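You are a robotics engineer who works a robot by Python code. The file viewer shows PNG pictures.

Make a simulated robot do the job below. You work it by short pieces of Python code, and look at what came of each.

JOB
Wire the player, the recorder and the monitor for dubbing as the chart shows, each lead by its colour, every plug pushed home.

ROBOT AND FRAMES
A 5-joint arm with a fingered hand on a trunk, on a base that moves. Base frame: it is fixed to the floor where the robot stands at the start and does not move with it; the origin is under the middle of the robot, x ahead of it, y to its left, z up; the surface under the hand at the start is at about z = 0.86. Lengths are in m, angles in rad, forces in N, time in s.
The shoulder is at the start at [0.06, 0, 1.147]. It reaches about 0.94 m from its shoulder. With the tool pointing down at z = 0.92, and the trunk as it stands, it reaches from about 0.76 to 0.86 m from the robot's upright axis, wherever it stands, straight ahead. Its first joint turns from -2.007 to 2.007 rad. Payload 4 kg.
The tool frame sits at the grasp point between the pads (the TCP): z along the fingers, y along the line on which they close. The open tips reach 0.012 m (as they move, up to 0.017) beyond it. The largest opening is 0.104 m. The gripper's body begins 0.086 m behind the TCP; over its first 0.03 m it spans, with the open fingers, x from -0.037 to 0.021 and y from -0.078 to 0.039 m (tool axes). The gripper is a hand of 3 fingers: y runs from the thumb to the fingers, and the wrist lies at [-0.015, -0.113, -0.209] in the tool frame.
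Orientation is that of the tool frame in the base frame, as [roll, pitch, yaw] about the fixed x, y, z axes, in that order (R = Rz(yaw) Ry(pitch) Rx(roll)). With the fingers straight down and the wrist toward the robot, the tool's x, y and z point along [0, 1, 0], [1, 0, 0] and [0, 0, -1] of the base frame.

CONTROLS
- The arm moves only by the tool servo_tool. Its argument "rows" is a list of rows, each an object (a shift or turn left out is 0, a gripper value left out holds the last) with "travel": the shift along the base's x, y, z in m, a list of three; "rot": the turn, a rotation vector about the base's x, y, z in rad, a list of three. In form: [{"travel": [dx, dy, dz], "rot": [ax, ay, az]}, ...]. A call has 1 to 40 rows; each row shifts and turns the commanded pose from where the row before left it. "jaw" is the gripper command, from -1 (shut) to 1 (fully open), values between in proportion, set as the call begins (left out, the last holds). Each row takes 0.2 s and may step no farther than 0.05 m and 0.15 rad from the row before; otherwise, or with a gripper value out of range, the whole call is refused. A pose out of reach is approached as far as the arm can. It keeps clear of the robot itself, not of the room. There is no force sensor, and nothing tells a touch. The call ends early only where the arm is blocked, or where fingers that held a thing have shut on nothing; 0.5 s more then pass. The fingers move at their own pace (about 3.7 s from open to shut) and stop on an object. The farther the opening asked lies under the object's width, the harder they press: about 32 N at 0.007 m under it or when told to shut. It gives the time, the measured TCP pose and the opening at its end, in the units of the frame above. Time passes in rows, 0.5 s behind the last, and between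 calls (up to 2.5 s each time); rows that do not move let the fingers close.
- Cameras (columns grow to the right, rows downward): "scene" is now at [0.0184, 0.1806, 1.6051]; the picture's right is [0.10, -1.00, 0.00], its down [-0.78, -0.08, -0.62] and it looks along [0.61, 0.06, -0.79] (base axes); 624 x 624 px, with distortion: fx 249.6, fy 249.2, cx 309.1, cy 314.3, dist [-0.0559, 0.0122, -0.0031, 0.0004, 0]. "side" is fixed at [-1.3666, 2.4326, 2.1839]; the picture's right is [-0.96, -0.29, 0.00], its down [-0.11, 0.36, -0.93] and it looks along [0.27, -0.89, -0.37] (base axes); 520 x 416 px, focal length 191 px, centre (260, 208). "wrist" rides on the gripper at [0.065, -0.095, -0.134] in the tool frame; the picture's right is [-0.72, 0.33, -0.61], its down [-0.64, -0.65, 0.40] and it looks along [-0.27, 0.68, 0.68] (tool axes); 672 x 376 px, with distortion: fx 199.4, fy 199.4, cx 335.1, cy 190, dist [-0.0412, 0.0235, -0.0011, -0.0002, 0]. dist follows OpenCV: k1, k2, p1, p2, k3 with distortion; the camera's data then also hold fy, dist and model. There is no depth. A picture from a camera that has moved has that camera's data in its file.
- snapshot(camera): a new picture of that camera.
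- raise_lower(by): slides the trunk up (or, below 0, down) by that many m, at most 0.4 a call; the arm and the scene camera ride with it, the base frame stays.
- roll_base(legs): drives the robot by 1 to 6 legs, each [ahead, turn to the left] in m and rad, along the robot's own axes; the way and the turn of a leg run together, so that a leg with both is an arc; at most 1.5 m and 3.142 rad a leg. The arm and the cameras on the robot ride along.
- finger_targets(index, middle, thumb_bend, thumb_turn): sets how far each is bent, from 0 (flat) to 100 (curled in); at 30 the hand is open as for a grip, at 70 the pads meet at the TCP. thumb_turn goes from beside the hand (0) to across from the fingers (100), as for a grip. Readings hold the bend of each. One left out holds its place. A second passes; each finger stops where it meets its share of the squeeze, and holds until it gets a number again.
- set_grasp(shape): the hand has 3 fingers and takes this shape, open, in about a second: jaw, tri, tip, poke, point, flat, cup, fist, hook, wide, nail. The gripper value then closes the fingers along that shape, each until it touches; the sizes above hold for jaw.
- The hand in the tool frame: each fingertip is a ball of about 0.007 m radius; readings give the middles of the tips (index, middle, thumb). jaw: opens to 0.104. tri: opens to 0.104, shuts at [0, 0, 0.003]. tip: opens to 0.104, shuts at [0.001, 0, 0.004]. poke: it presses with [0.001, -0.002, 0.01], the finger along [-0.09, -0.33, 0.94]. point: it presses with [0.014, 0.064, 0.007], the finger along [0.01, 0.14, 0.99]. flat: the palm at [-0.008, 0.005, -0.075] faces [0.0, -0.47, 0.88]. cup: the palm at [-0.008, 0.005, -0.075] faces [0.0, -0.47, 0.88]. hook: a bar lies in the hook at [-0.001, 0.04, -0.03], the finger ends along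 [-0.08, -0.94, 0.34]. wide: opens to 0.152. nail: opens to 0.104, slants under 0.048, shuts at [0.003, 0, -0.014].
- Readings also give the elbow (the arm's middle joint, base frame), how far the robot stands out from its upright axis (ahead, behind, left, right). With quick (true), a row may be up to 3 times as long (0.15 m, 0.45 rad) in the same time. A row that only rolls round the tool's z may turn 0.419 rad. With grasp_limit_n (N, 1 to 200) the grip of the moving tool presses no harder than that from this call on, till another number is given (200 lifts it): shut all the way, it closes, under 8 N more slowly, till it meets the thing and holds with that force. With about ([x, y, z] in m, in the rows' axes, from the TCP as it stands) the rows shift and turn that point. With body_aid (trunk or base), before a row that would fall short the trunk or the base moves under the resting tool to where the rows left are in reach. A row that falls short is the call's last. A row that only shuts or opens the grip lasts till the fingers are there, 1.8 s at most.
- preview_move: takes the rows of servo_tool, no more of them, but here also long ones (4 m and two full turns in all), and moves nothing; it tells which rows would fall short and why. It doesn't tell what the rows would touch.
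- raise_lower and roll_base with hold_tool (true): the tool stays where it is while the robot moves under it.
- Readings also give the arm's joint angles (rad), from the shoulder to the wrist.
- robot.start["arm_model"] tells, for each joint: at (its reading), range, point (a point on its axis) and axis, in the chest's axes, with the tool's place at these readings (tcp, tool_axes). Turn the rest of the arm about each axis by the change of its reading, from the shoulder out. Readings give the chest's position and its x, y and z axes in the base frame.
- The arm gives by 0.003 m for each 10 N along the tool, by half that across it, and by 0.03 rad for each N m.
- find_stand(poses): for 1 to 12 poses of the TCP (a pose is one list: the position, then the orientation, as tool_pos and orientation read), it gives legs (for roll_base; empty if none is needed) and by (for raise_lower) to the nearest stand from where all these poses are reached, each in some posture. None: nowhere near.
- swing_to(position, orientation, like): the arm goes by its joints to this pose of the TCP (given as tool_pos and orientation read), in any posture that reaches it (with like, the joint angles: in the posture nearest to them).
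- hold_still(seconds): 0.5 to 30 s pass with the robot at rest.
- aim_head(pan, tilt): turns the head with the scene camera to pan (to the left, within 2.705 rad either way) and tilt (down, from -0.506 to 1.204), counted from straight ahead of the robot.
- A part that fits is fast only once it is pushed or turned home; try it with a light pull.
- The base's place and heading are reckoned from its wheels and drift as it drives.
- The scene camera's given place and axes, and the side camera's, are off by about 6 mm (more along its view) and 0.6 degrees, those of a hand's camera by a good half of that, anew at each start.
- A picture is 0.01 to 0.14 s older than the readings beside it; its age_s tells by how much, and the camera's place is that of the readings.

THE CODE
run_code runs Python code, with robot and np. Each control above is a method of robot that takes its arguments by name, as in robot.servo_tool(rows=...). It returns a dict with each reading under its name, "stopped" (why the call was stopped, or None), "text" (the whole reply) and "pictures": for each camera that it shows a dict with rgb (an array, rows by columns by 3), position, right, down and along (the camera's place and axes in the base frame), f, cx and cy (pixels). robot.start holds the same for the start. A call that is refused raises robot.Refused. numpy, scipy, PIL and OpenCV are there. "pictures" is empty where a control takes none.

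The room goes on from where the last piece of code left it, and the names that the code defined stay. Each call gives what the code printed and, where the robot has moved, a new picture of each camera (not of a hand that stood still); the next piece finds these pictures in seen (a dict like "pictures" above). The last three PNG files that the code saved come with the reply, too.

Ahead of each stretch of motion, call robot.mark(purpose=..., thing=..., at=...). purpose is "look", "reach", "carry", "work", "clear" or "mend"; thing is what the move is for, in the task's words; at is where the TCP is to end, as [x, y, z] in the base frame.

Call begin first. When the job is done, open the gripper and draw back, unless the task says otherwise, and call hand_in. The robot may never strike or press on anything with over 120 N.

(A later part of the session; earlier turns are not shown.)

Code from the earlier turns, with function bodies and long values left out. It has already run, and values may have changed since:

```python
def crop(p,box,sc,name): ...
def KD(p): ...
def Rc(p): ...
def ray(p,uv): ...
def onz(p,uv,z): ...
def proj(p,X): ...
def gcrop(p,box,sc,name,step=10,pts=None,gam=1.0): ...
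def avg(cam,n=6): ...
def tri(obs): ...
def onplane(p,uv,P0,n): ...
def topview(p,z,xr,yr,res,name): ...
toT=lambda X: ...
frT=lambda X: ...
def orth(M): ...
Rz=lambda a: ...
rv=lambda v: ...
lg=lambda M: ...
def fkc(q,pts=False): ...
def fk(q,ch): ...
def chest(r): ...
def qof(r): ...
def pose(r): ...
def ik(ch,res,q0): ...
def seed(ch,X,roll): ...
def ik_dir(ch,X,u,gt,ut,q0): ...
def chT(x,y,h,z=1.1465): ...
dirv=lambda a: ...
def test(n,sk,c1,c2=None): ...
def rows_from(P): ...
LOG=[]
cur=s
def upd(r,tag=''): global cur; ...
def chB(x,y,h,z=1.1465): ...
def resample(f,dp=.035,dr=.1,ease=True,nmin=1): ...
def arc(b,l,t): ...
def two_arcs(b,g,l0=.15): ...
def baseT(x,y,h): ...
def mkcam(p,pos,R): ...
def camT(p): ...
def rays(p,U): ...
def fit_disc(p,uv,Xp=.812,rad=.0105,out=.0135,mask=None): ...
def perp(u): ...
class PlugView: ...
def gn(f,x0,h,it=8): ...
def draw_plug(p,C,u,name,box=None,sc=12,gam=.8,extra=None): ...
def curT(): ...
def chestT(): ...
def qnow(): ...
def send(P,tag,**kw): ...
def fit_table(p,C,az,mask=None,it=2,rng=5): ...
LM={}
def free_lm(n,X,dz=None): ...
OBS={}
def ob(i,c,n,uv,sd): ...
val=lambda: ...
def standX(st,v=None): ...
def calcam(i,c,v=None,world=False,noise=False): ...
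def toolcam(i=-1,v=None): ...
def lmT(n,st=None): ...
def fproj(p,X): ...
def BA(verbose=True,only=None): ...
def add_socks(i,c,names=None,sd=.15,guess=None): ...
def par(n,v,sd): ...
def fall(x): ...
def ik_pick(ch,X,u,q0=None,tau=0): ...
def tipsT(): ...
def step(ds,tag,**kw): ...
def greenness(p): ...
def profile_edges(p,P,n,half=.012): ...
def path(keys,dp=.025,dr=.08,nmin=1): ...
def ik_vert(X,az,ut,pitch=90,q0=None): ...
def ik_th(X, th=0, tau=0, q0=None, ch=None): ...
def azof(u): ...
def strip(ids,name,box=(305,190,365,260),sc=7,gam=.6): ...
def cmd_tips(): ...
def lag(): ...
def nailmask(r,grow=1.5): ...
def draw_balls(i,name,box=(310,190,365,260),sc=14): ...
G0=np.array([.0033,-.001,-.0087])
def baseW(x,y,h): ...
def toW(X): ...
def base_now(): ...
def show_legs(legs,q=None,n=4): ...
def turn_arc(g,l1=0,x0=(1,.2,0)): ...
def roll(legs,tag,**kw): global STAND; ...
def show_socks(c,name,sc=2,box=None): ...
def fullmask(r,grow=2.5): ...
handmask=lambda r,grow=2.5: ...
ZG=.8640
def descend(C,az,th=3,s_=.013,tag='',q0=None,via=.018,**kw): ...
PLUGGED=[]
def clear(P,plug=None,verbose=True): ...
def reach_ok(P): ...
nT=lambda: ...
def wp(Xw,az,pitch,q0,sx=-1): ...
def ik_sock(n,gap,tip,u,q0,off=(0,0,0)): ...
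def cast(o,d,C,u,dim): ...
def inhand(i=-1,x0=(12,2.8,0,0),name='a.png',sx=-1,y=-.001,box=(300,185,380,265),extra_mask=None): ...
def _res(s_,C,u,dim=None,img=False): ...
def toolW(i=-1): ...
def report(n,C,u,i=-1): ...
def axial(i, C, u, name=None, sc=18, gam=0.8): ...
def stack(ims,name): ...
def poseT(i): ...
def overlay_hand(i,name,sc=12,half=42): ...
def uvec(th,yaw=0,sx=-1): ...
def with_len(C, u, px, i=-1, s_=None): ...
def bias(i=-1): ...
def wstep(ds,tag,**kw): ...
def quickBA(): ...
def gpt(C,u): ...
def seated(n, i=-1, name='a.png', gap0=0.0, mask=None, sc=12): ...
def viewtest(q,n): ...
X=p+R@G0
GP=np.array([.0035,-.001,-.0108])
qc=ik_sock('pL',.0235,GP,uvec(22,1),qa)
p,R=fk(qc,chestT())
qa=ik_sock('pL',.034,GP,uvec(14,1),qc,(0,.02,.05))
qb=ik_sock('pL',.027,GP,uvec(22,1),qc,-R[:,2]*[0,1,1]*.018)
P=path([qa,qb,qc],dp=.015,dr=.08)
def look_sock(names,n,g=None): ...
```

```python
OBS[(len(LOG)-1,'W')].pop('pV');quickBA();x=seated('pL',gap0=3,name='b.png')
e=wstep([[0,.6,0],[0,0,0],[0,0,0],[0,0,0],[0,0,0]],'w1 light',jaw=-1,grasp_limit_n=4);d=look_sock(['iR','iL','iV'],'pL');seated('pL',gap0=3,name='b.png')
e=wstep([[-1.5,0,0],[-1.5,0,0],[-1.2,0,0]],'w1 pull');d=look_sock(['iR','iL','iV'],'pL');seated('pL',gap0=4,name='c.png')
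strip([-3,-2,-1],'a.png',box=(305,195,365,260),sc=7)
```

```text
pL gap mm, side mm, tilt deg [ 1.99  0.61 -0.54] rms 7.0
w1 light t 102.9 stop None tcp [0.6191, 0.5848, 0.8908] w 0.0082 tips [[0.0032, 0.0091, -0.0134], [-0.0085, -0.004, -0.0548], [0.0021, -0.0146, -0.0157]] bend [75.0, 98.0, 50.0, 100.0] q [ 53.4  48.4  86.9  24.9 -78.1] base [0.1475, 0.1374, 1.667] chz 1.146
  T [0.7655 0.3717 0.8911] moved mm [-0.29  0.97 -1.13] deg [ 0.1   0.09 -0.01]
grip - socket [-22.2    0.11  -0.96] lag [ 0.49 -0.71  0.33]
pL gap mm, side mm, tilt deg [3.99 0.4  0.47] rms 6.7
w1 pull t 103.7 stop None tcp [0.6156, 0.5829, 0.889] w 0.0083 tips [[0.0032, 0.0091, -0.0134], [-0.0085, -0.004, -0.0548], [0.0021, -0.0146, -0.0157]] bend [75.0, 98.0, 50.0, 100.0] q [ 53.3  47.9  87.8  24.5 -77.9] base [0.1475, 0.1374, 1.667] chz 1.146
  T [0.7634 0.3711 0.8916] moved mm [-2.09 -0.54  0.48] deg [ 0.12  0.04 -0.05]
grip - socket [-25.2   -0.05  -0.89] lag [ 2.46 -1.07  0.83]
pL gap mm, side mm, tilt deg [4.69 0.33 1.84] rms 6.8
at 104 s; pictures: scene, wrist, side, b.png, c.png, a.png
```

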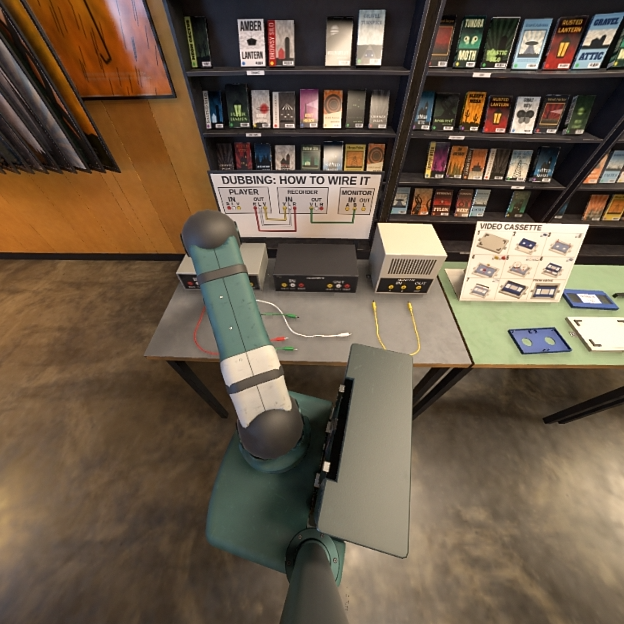

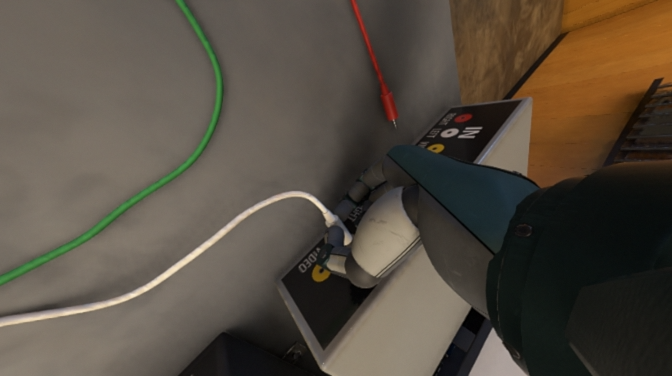

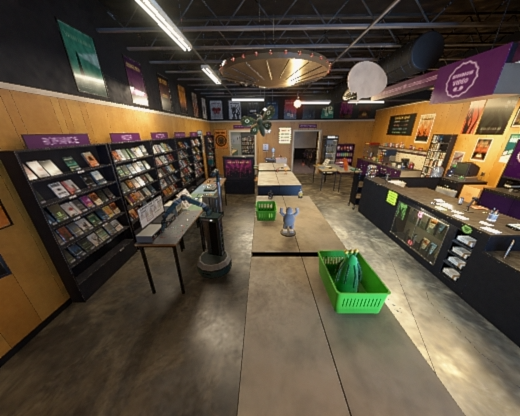

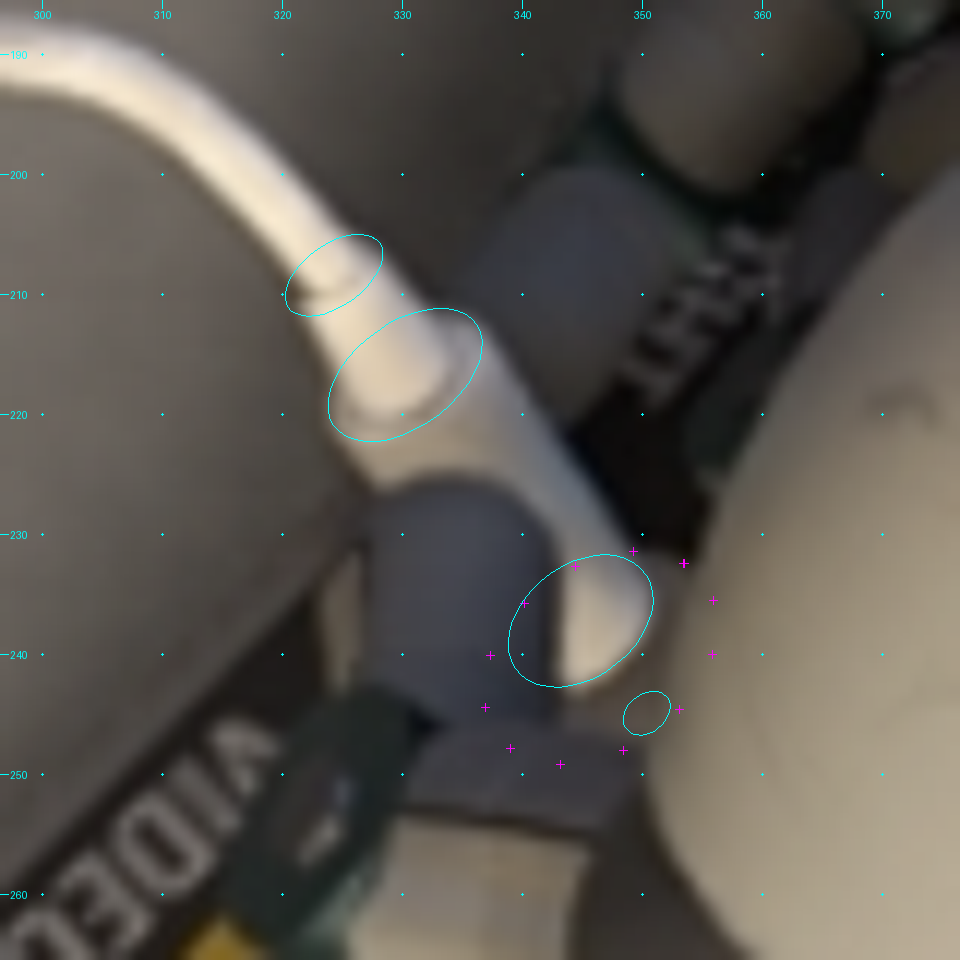

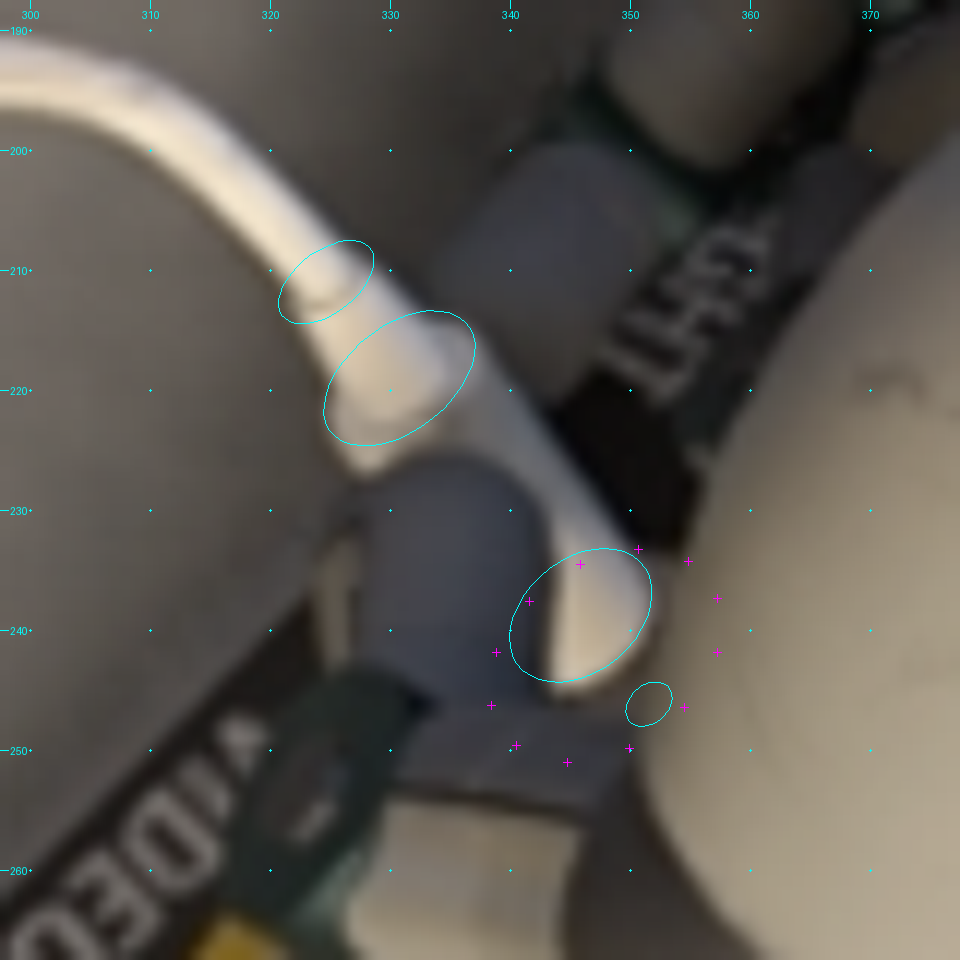

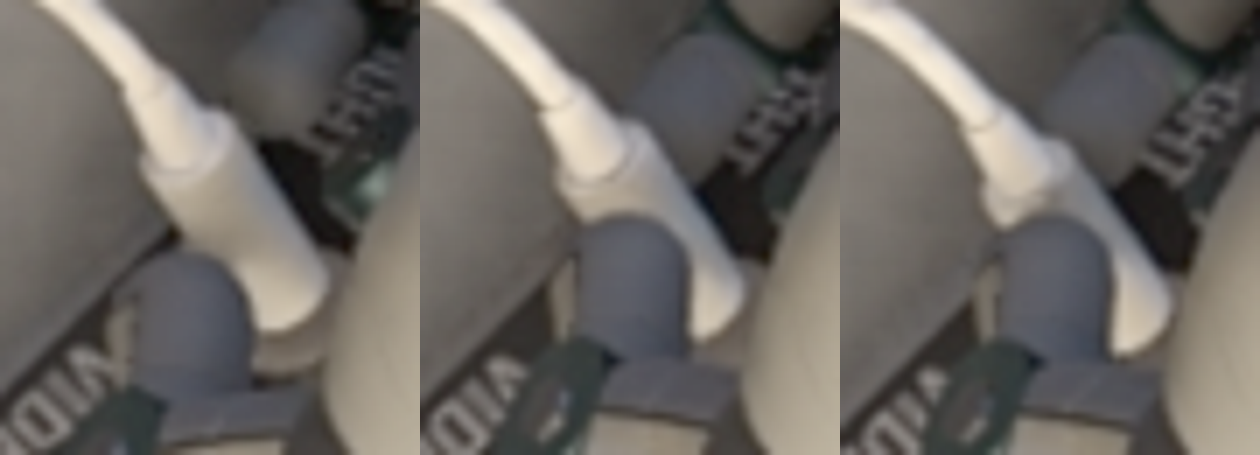

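```python
robot.mark(purpose='work',thing='white lead plug in player OUT L (press home)',at=frT(lmT('pL')-nT()*.03).tolist())
GN=np.array([.0035,-.0015,-.0115])
q1=ik_sock('pL',.0375,GN,uvec(36,0),qnow(),-bias()*[0,1,1]);P=path([q1],dp=.004,dr=.06)
if clear(P)>.002 and reach_ok(P):
    e=send(P,'w1 neck2',jaw=-1,grasp_limit_n=4);d=look_sock(['iR','iL','pV'],'pL',GN);seated('pL',gap0=4,name='b.png')
```

```text
clear {'player': (9, 0, 5), 'table': (28, 5, 1)}
w1 neck2 t 105.2 stop None tcp [0.6055, 0.5793, 0.8916] w 0.0054 tips [[0.0039, 0.0073, -0.014], [-0.0088, -0.0028, -0.0542], [0.0025, -0.0121, -0.0152]] bend [75.0, 98.0, 50.0, 100.0] q [ 52.6  42.7 101.9   4.5 -85.7] base [0.1475, 0.1374, 1.667] chz 1.146
  n 5 T [0.7505 0.3722 0.8934] err mm [-2.27 -0.24 -0.  ] deg [-0.04  0.18  0.02]
grip - socket [-39.81  -0.49   0.74] lag [ 0.19 -0.72  0.68]
pL gap mm, side mm, tilt deg [3.81 3.   4.46] rms 3.1
at 105 s; pictures: scene, wrist, side, b.png
```

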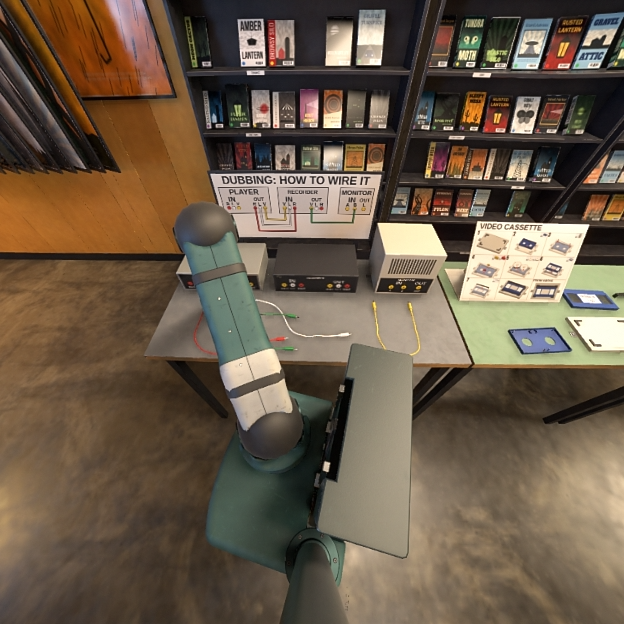

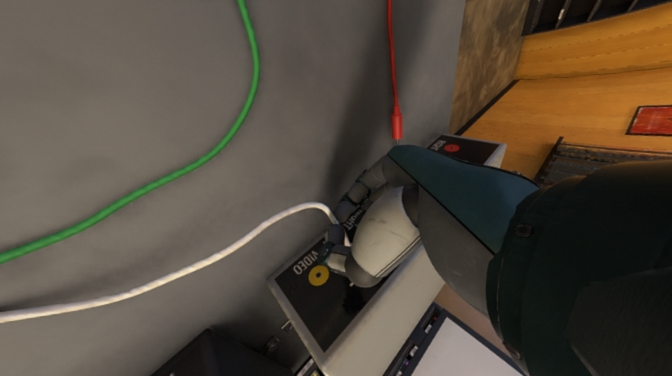

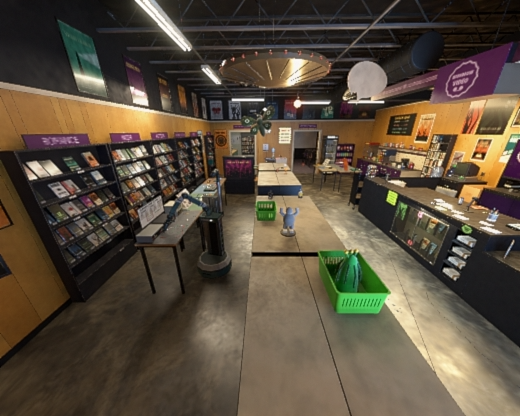

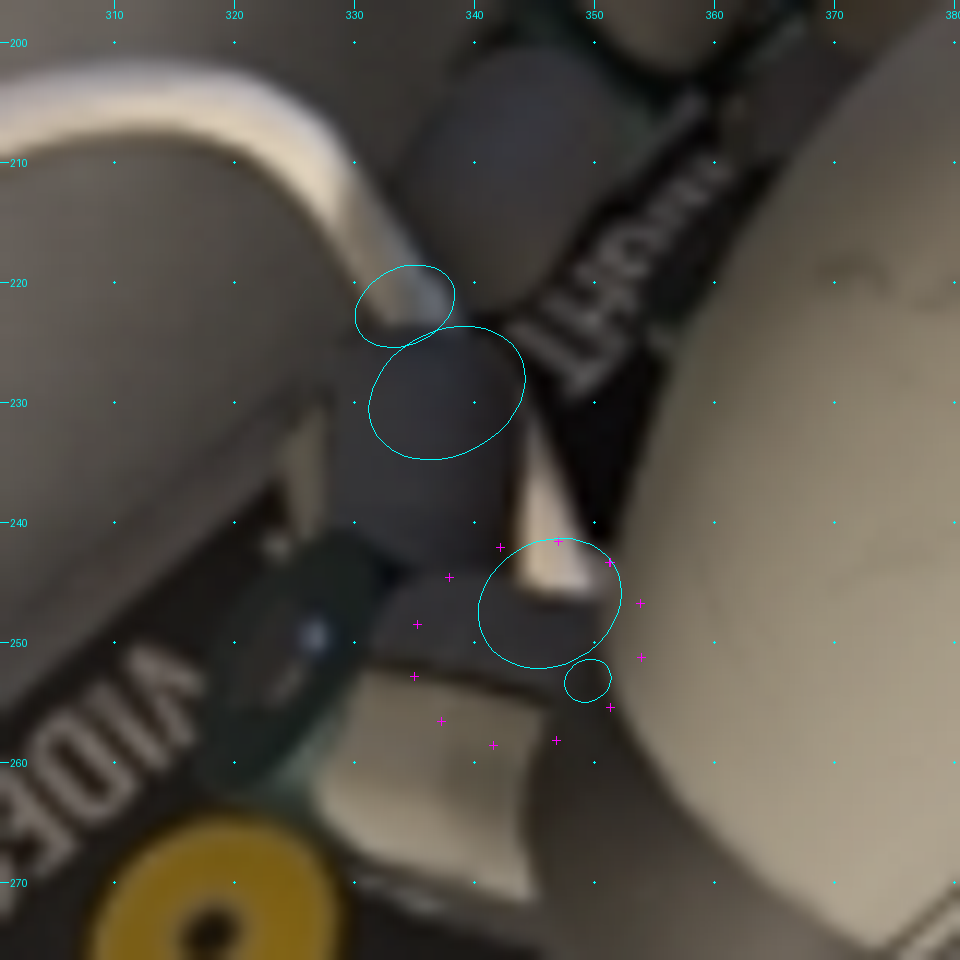

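```python
e=wstep([[2.5,.3,-.4],[2.5,0,0],[1.5,-1.2,0],[.5,1.2,1.2],[.5,1.2,-1.2],[.5,-1.2,-1.2],[0,0,1.2]],'w1 wiggle',jaw=-1,grasp_limit_n=9);d=look_sock(['iR','iL','pV'],'pL',GN);seated('pL',gap0=2,name='b.png');strip([-2,-1],'a.png',sc=10)
```

```text
w1 wiggle t 106.9 stop None tcp [0.6086, 0.5813, 0.8923] w 0.0042 tips [[0.0039, 0.0073, -0.014], [-0.0086, -0.002, -0.0574], [0.0036, -0.012, -0.0161]] bend [76.0, 100.0, 50.0, 100.0] q [ 52.8  43.5 100.5   5.2 -85.9] base [0.1475, 0.1374, 1.667] chz 1.1461
  T [0.7543 0.3721 0.8933] moved mm [ 3.84 -0.1  -0.13] deg [-0.07 -0.01 -0.02]
grip - socket [-35.73  -0.55   0.49] lag [-3.92 -0.8   1.46]
pL gap mm, side mm, tilt deg [12.65 10.58 10.49] rms 4.8
at 107 s; pictures: scene, wrist, side, b.png, a.png
```

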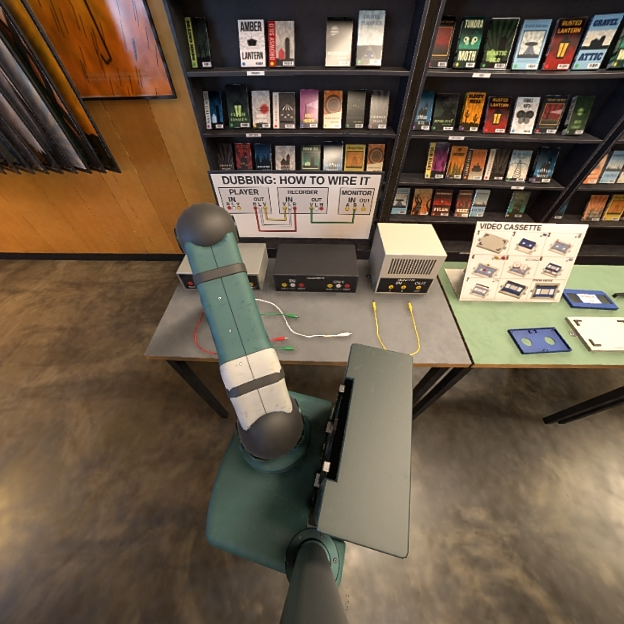

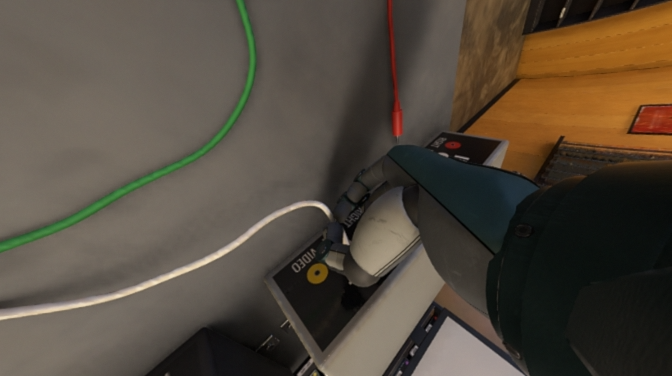

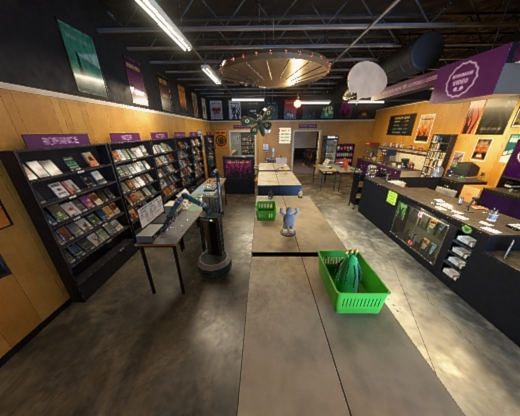

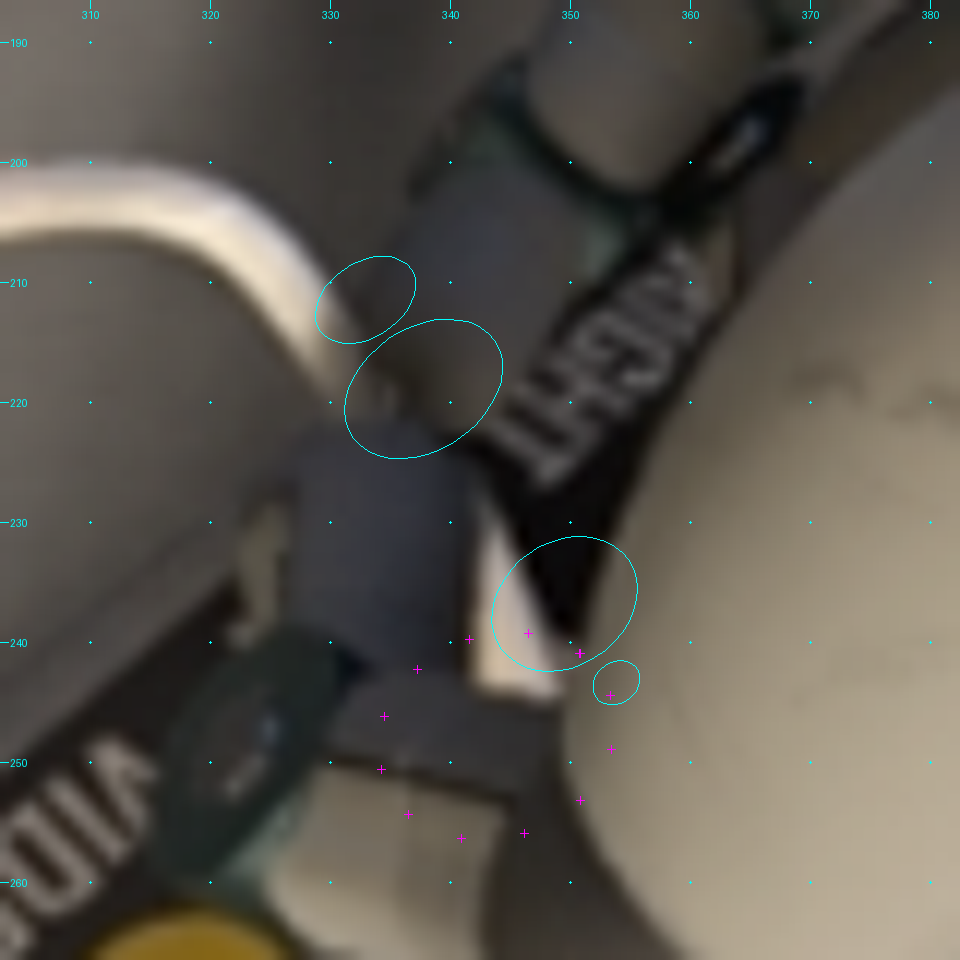

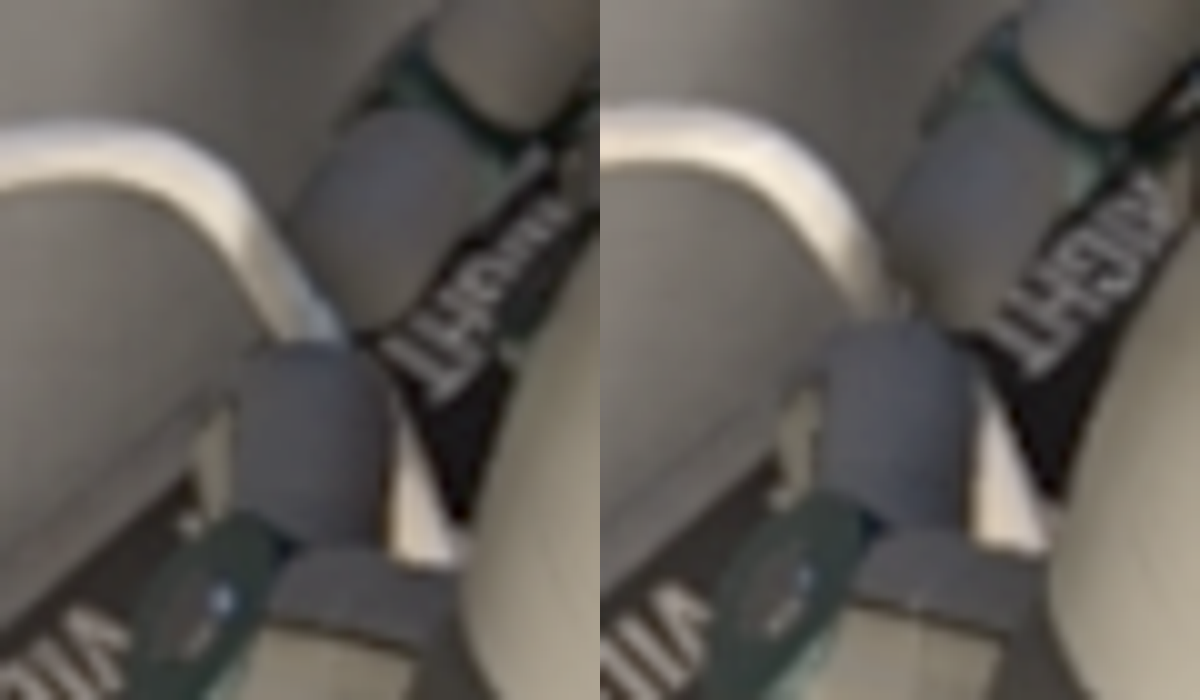

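```python
e=wstep([[1.5,0,-.4],[1,.6,-.4],[1,-.6,0]],'w1 firm');d=look_sock(['iR','iL','pV'],'pL',GN);strip([-3,-2,-1],'a.png',sc=7)
```

```text
w1 firm t 107.7 stop None tcp [0.611, 0.5811, 0.8921] w 0.0042 tips [[0.0039, 0.0073, -0.014], [-0.0086, -0.002, -0.0574], [0.0036, -0.012, -0.0161]] bend [76.0, 100.0, 50.0, 100.0] q [ 52.8  43.8 100.    5.5 -85.9] base [0.1475, 0.1374, 1.667] chz 1.1461
  T [0.7573 0.3722 0.892 ] moved mm [ 2.97  0.1  -1.25] deg [-0.07 -0.   -0.1 ]
  note 44 W iL [441.1 154.9] [438.2 153.7] [10.    0.87  0.42]
grip - socket [-32.8   -0.22  -0.22] lag [-4.36 -0.86  1.01]
at 108 s; pictures: scene, wrist, side, a.png
```

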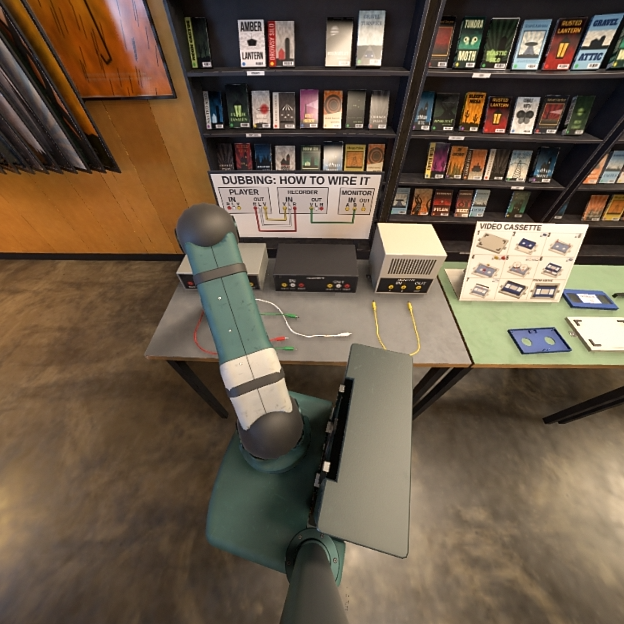

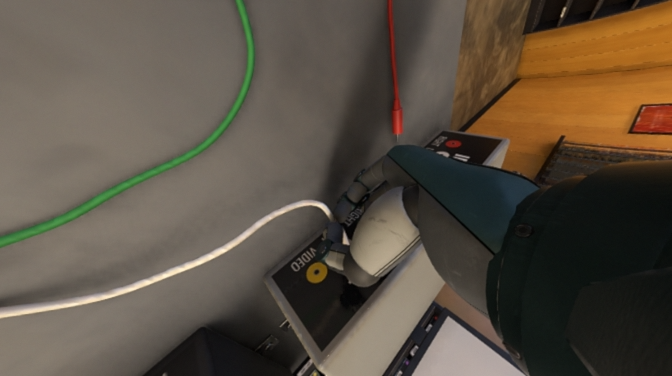

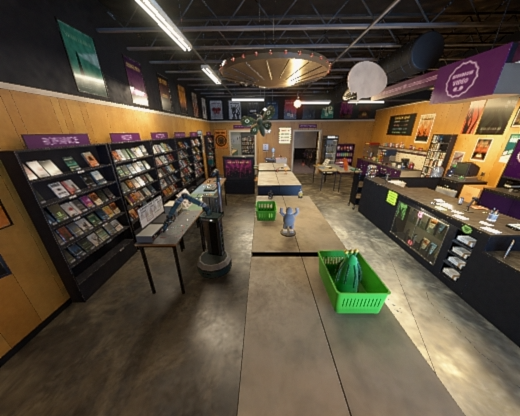

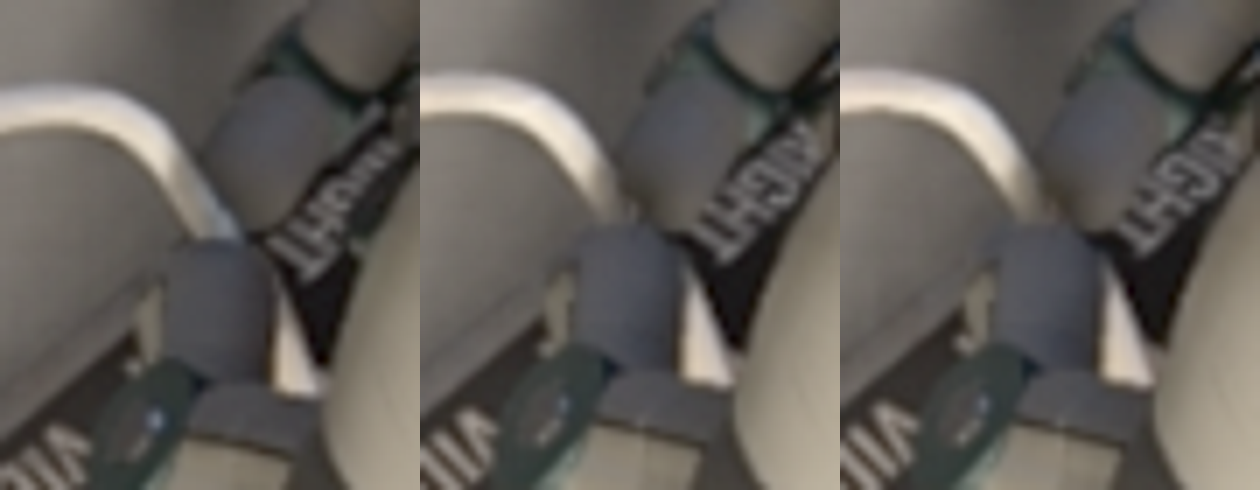

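```python
OBS[(len(LOG)-1,'W')].pop('iL')
e=wstep([[1.5,0,0],[1,.4,0],[1,-.4,0]],'w1 firm2');d=look_sock(['iR','pV'],'pL',GN);strip([-3,-2,-1],'a.png',sc=7)
```

```text
w1 firm2 t 108.5 stop None tcp [0.6113, 0.5826, 0.8909] w 0.0045 tips [[0.0039, 0.0073, -0.014], [-0.0086, -0.002, -0.0574], [0.0036, -0.012, -0.0161]] bend [76.0, 100.0, 50.0, 100.0] q [ 52.8  44.   99.6   5.8 -85.9] base [0.1475, 0.1373, 1.667] chz 1.1467
  T [0.7581 0.3732 0.8927] moved mm [0.86 1.02 0.67] deg [0.   0.15 0.21]
grip - socket [-32.09   0.47  -0.2 ] lag [-7.03  0.19  1.71]
at 109 s; pictures: scene, wrist, side, a.png
```

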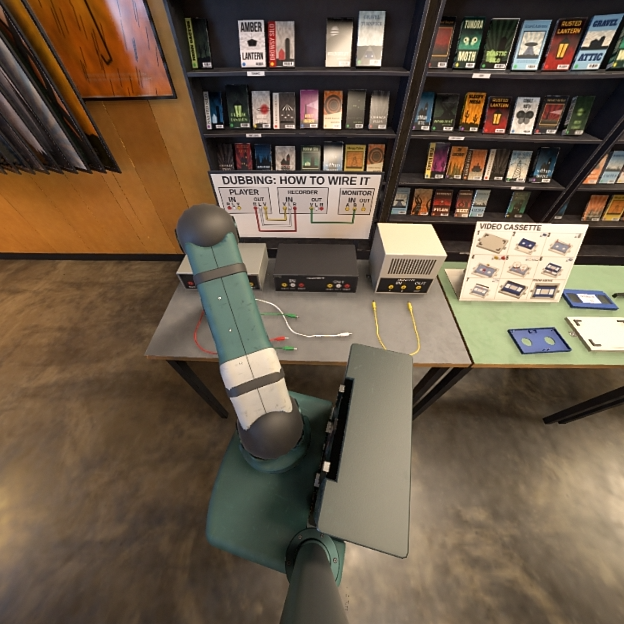

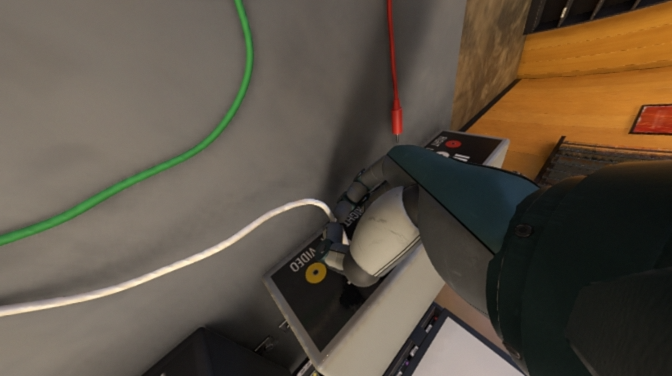

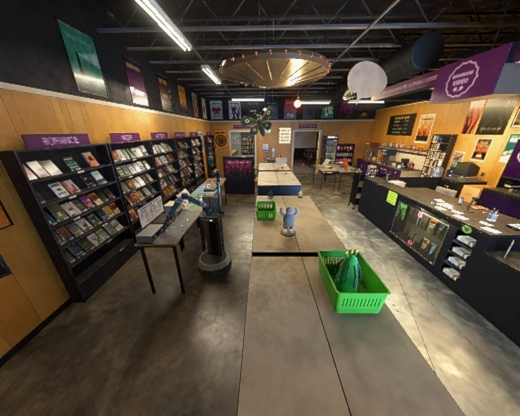

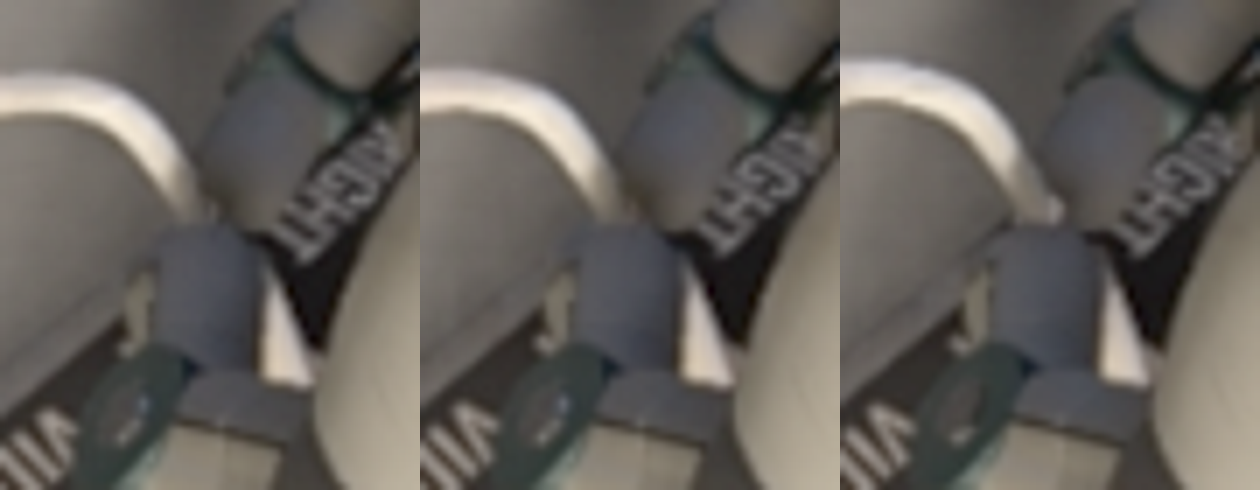

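```python
robot.mark(purpose='clear',thing='white lead plug in player OUT L',at=frT(lmT([.8,.39,.97])).tolist())
def retreat(n,sx=-1,back=7.,lam0=30,keys=None,tag='',jaw=-.52):
    Y=LM[n](val())[1];p,R=curT();X=p+R@G0;ch=chestT()
    qa,_=ik_dir(ch,X-R[:,2]*.02+nT()*.004,nT(),G0,uvec(lam0,0,sx),qnow())
    if keys is None:keys=[([.778,Y-sx*.019,.955],12),([.80,Y-sx*.024,.977],-2)]
    Q=[qa]
    for Xw,l in keys:q,er=ik_dir(ch,lmT(Xw),nT(),G0,uvec(l,0,sx),Q[-1]);assert er<1e-4;Q.append(q)
    P=path(Q,dp=.018,dr=.08);assert clear(P)>.002
    P=[(P[0][0]+nT()*back*1e-3,P[0][1])]+[P[0]]*2+P;assert reach_ok(P)
    return send(P,tag,jaw=jaw,grasp_limit_n=20)
e=retreat('pL',tag='w1 clear2')
add_socks(-1,'W',['pR','pV','iV','iL'],.15);quickBA();seated('pL',gap0=1,name='b.png')
w=calcam(-1,'W');c=proj(w,lmT('pL')).astype(int);gcrop(w,(c[0]-40,c[1]-35,c[0]+25,c[1]+30),15,'c.png')
```

```text
clear {'player': (11, 9, 5), 'table': (27, 0, 1)}
w1 clear2 t 111.7 stop None tcp [0.6174, 0.6041, 0.9683] w 0.0256 tips [[0.0009, 0.0202, -0.0141], [-0.0099, -0.0043, -0.047], [0.0013, -0.0196, -0.0143]] bend [71.0, 93.0, 50.0, 100.0] q [ 52.5  60.4  48.4  72.6 -64.3] base [0.1475, 0.1374, 1.667] chz 1.1469
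  n 13 T [0.7715 0.3923 0.9688] err mm [ 2.21 -2.   -0.59] deg [ 0.37 -0.17  0.06]
pL gap mm, side mm, tilt deg [-0.4  -0.16  0.43] rms 6.7
at 112 s; pictures: scene, wrist, side, b.png, c.png
```

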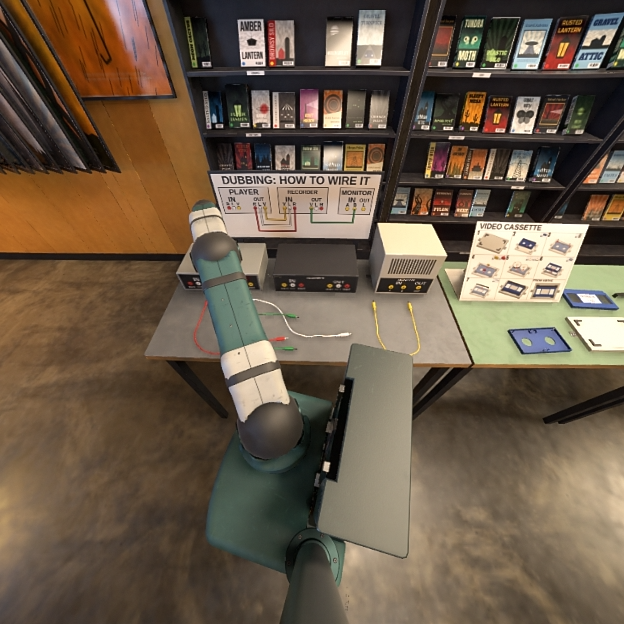

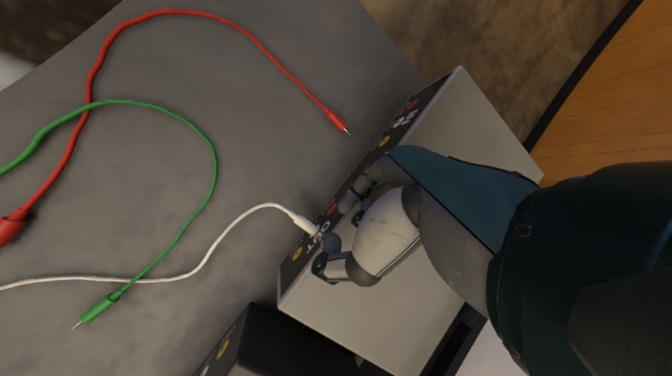

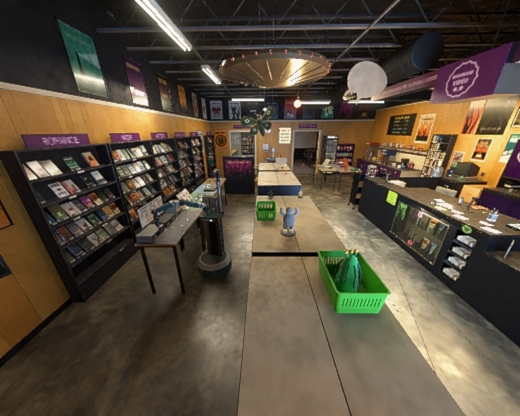

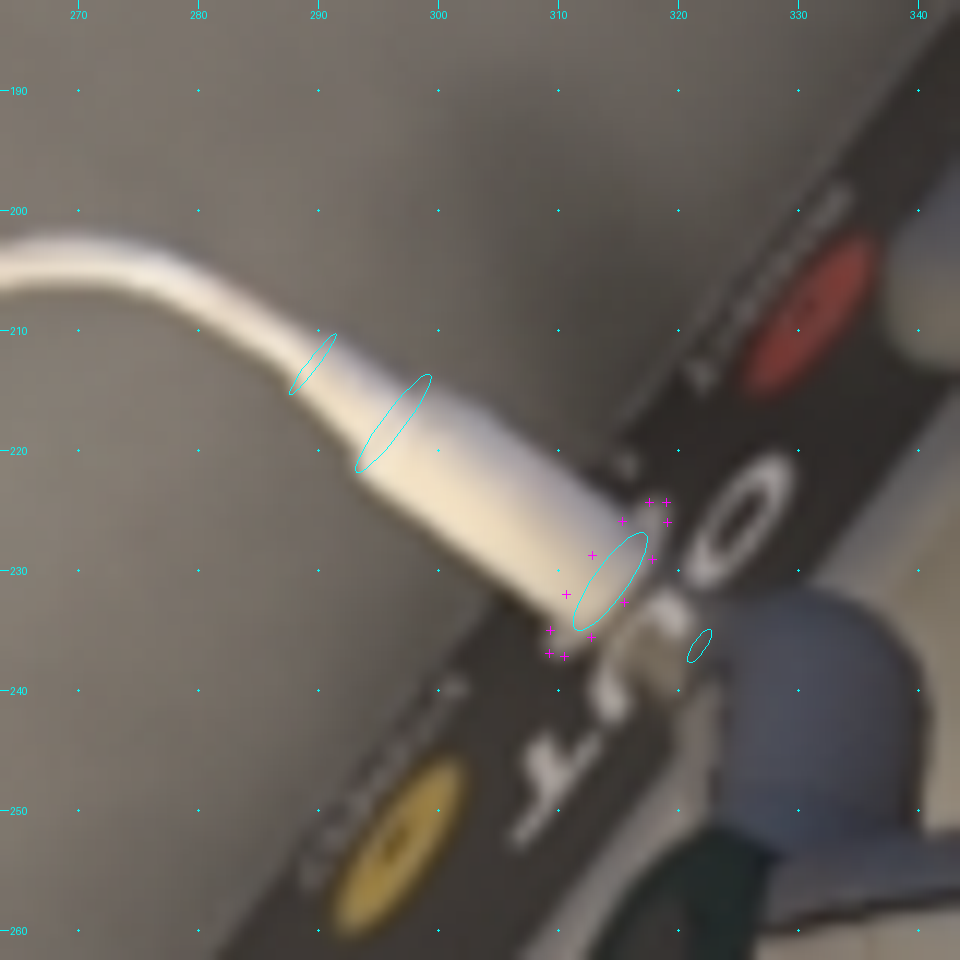

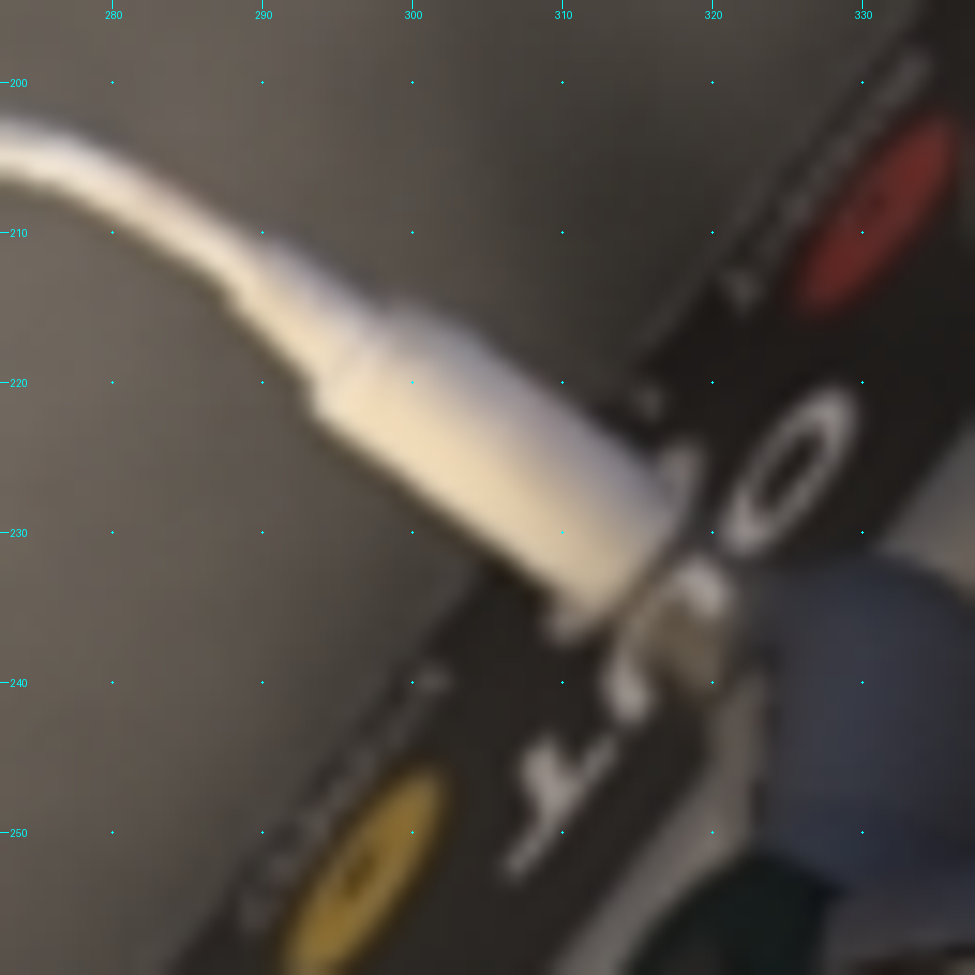

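```python
PLUGGED.append('pL');BA(1);zt=val()['zt']
def locate(rear,tip,c='W',i=-1,mask=None,name=None,rng=2):
    w=calcam(i,c,noise=True);A=onz(w,rear,zt+.006);B=onz(w,tip,zt+.006);print('hand-picked',A,round(np.linalg.norm(A-B),4),round(azof(B-A),1))
    C,az=fit_table(w,A,azof(B-A),mask,rng=rng)
    if name:draw_plug(w,C,dirv(az),name)
    return C,az
C,az=locate((111,300.5),(72.5,328),name='a.png');print(toW(C))
def hover(C,az,th,tag,pre=(),h=.03,s_=.01,q0=None,**kw):
    X=C+dirv(az)*s_;X[2]=ZG+h;q,er=ik_th(X,th,-.01,q0=q0);assert er<1e-4,er;print(np.degrees(q),'nail line',round(azof(-fk(q,chestT())[1][:,0]),1),'plug',round(az,1))
    P=path(list(pre)+[q],dp=.03,dr=.11);assert clear(P)>.004 and reach_ok(P);return send(P,tag,**kw)
robot.mark(purpose='reach',thing='green lead, far plug',at=frT(C+dirv(az)*.01).tolist())
e=hover(C,az,-4,'g1 hover',[wp([.735,.27,.955],-45,72,qnow())])
show_socks('W','b.png');w=calcam(-1,'W');C,az=fit_table(w,C,az,fullmask(cur),rng=3);draw_plug(w,C,dirv(az),'c.png')
```

```text
46 W {'pR': [-0.3, 0.5], 'pV': [0.1, -0.0], 'iV': [0.0, -0.1], 'iL': [-0.0, -0.1]}
tips [[1.1, 0.4], [-0.5, 0.2], [0.9, -1.4], [0.1, 0.1], [1.3, -0.1], [0.8, 1.0], [0.0, 1.2], [0.8, 1.2], [1.5, 1.1]]
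cost 370.6 424 | dW0 0.6±0.2, wW0 6.5±0.8, dW1 1.0±0.2, wW1 -2.3±0.7, dW2 -6.4±0.3, wW2 8.8±0.6, zt 859.3±0.8, zs 899.8±0.3, dXr -0.5±0.3, dXm -0.9±0.7, sp 34.0±0.0, YrL 162.3±0.3, YoL -19.6±0.4, dXf 1.1±0.7, st3x 30.0±0.2, st3y -8.7±0.2, st3a -18.7±0.8
hand-picked [0.6567 0.1741 0.8653] 0.0364 -101.6
plug [0.6556 0.1787 0.8653] -99.4 [0.0268 0.0251 0.066 ] 4.4
[0.6853 0.1718 0.8653]
[ 77.7761  30.591  132.5455 -20.8825   6.5317] nail line -94.9 plug -99.4
clear {'player': (12, 0, 5), 'rec': (55, 10, 5), 'table': (32, 19, 0), 'pL': (57, 5, 1)}
g1 hover t 115.8 stop None tcp [0.5727, 0.3562, 0.8845] w 0.0256 tips [[0.0009, 0.0202, -0.0141], [-0.0099, -0.0043, -0.047], [0.0013, -0.0196, -0.0143]] bend [71.0, 93.0, 50.0, 100.0] q [ 77.5  30.4 132.9 -21.    6.8] base [0.1475, 0.1374, 1.667] chz 1.1469
  n 19 T [0.6514 0.1672 0.8851] err mm [-3.4   1.07 -0.03] deg [ 0.18 -0.12  0.29]
W {'pL': [209.1, 16.6], 'pV': [240.6, 42.2], 'rV': [340.7, 122.0], 'rL': [361.5, 138.6], 'rR': [380.7, 154.0], 'oV': [435.4, 198.3], 'oL': [449.4, 209.6], 'oR': [462.4, 220.2], 'mA': [519.0, 265.9], 'mB': [533.0, 277.0], 'mO': [549.0, 289.5]}
plug [0.6544 0.1778 0.8653] -101.6 [0.0612 0.0544 0.2091] 2.5
at 116 s; pictures: scene, wrist, side, a.png, b.png, c.png
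```

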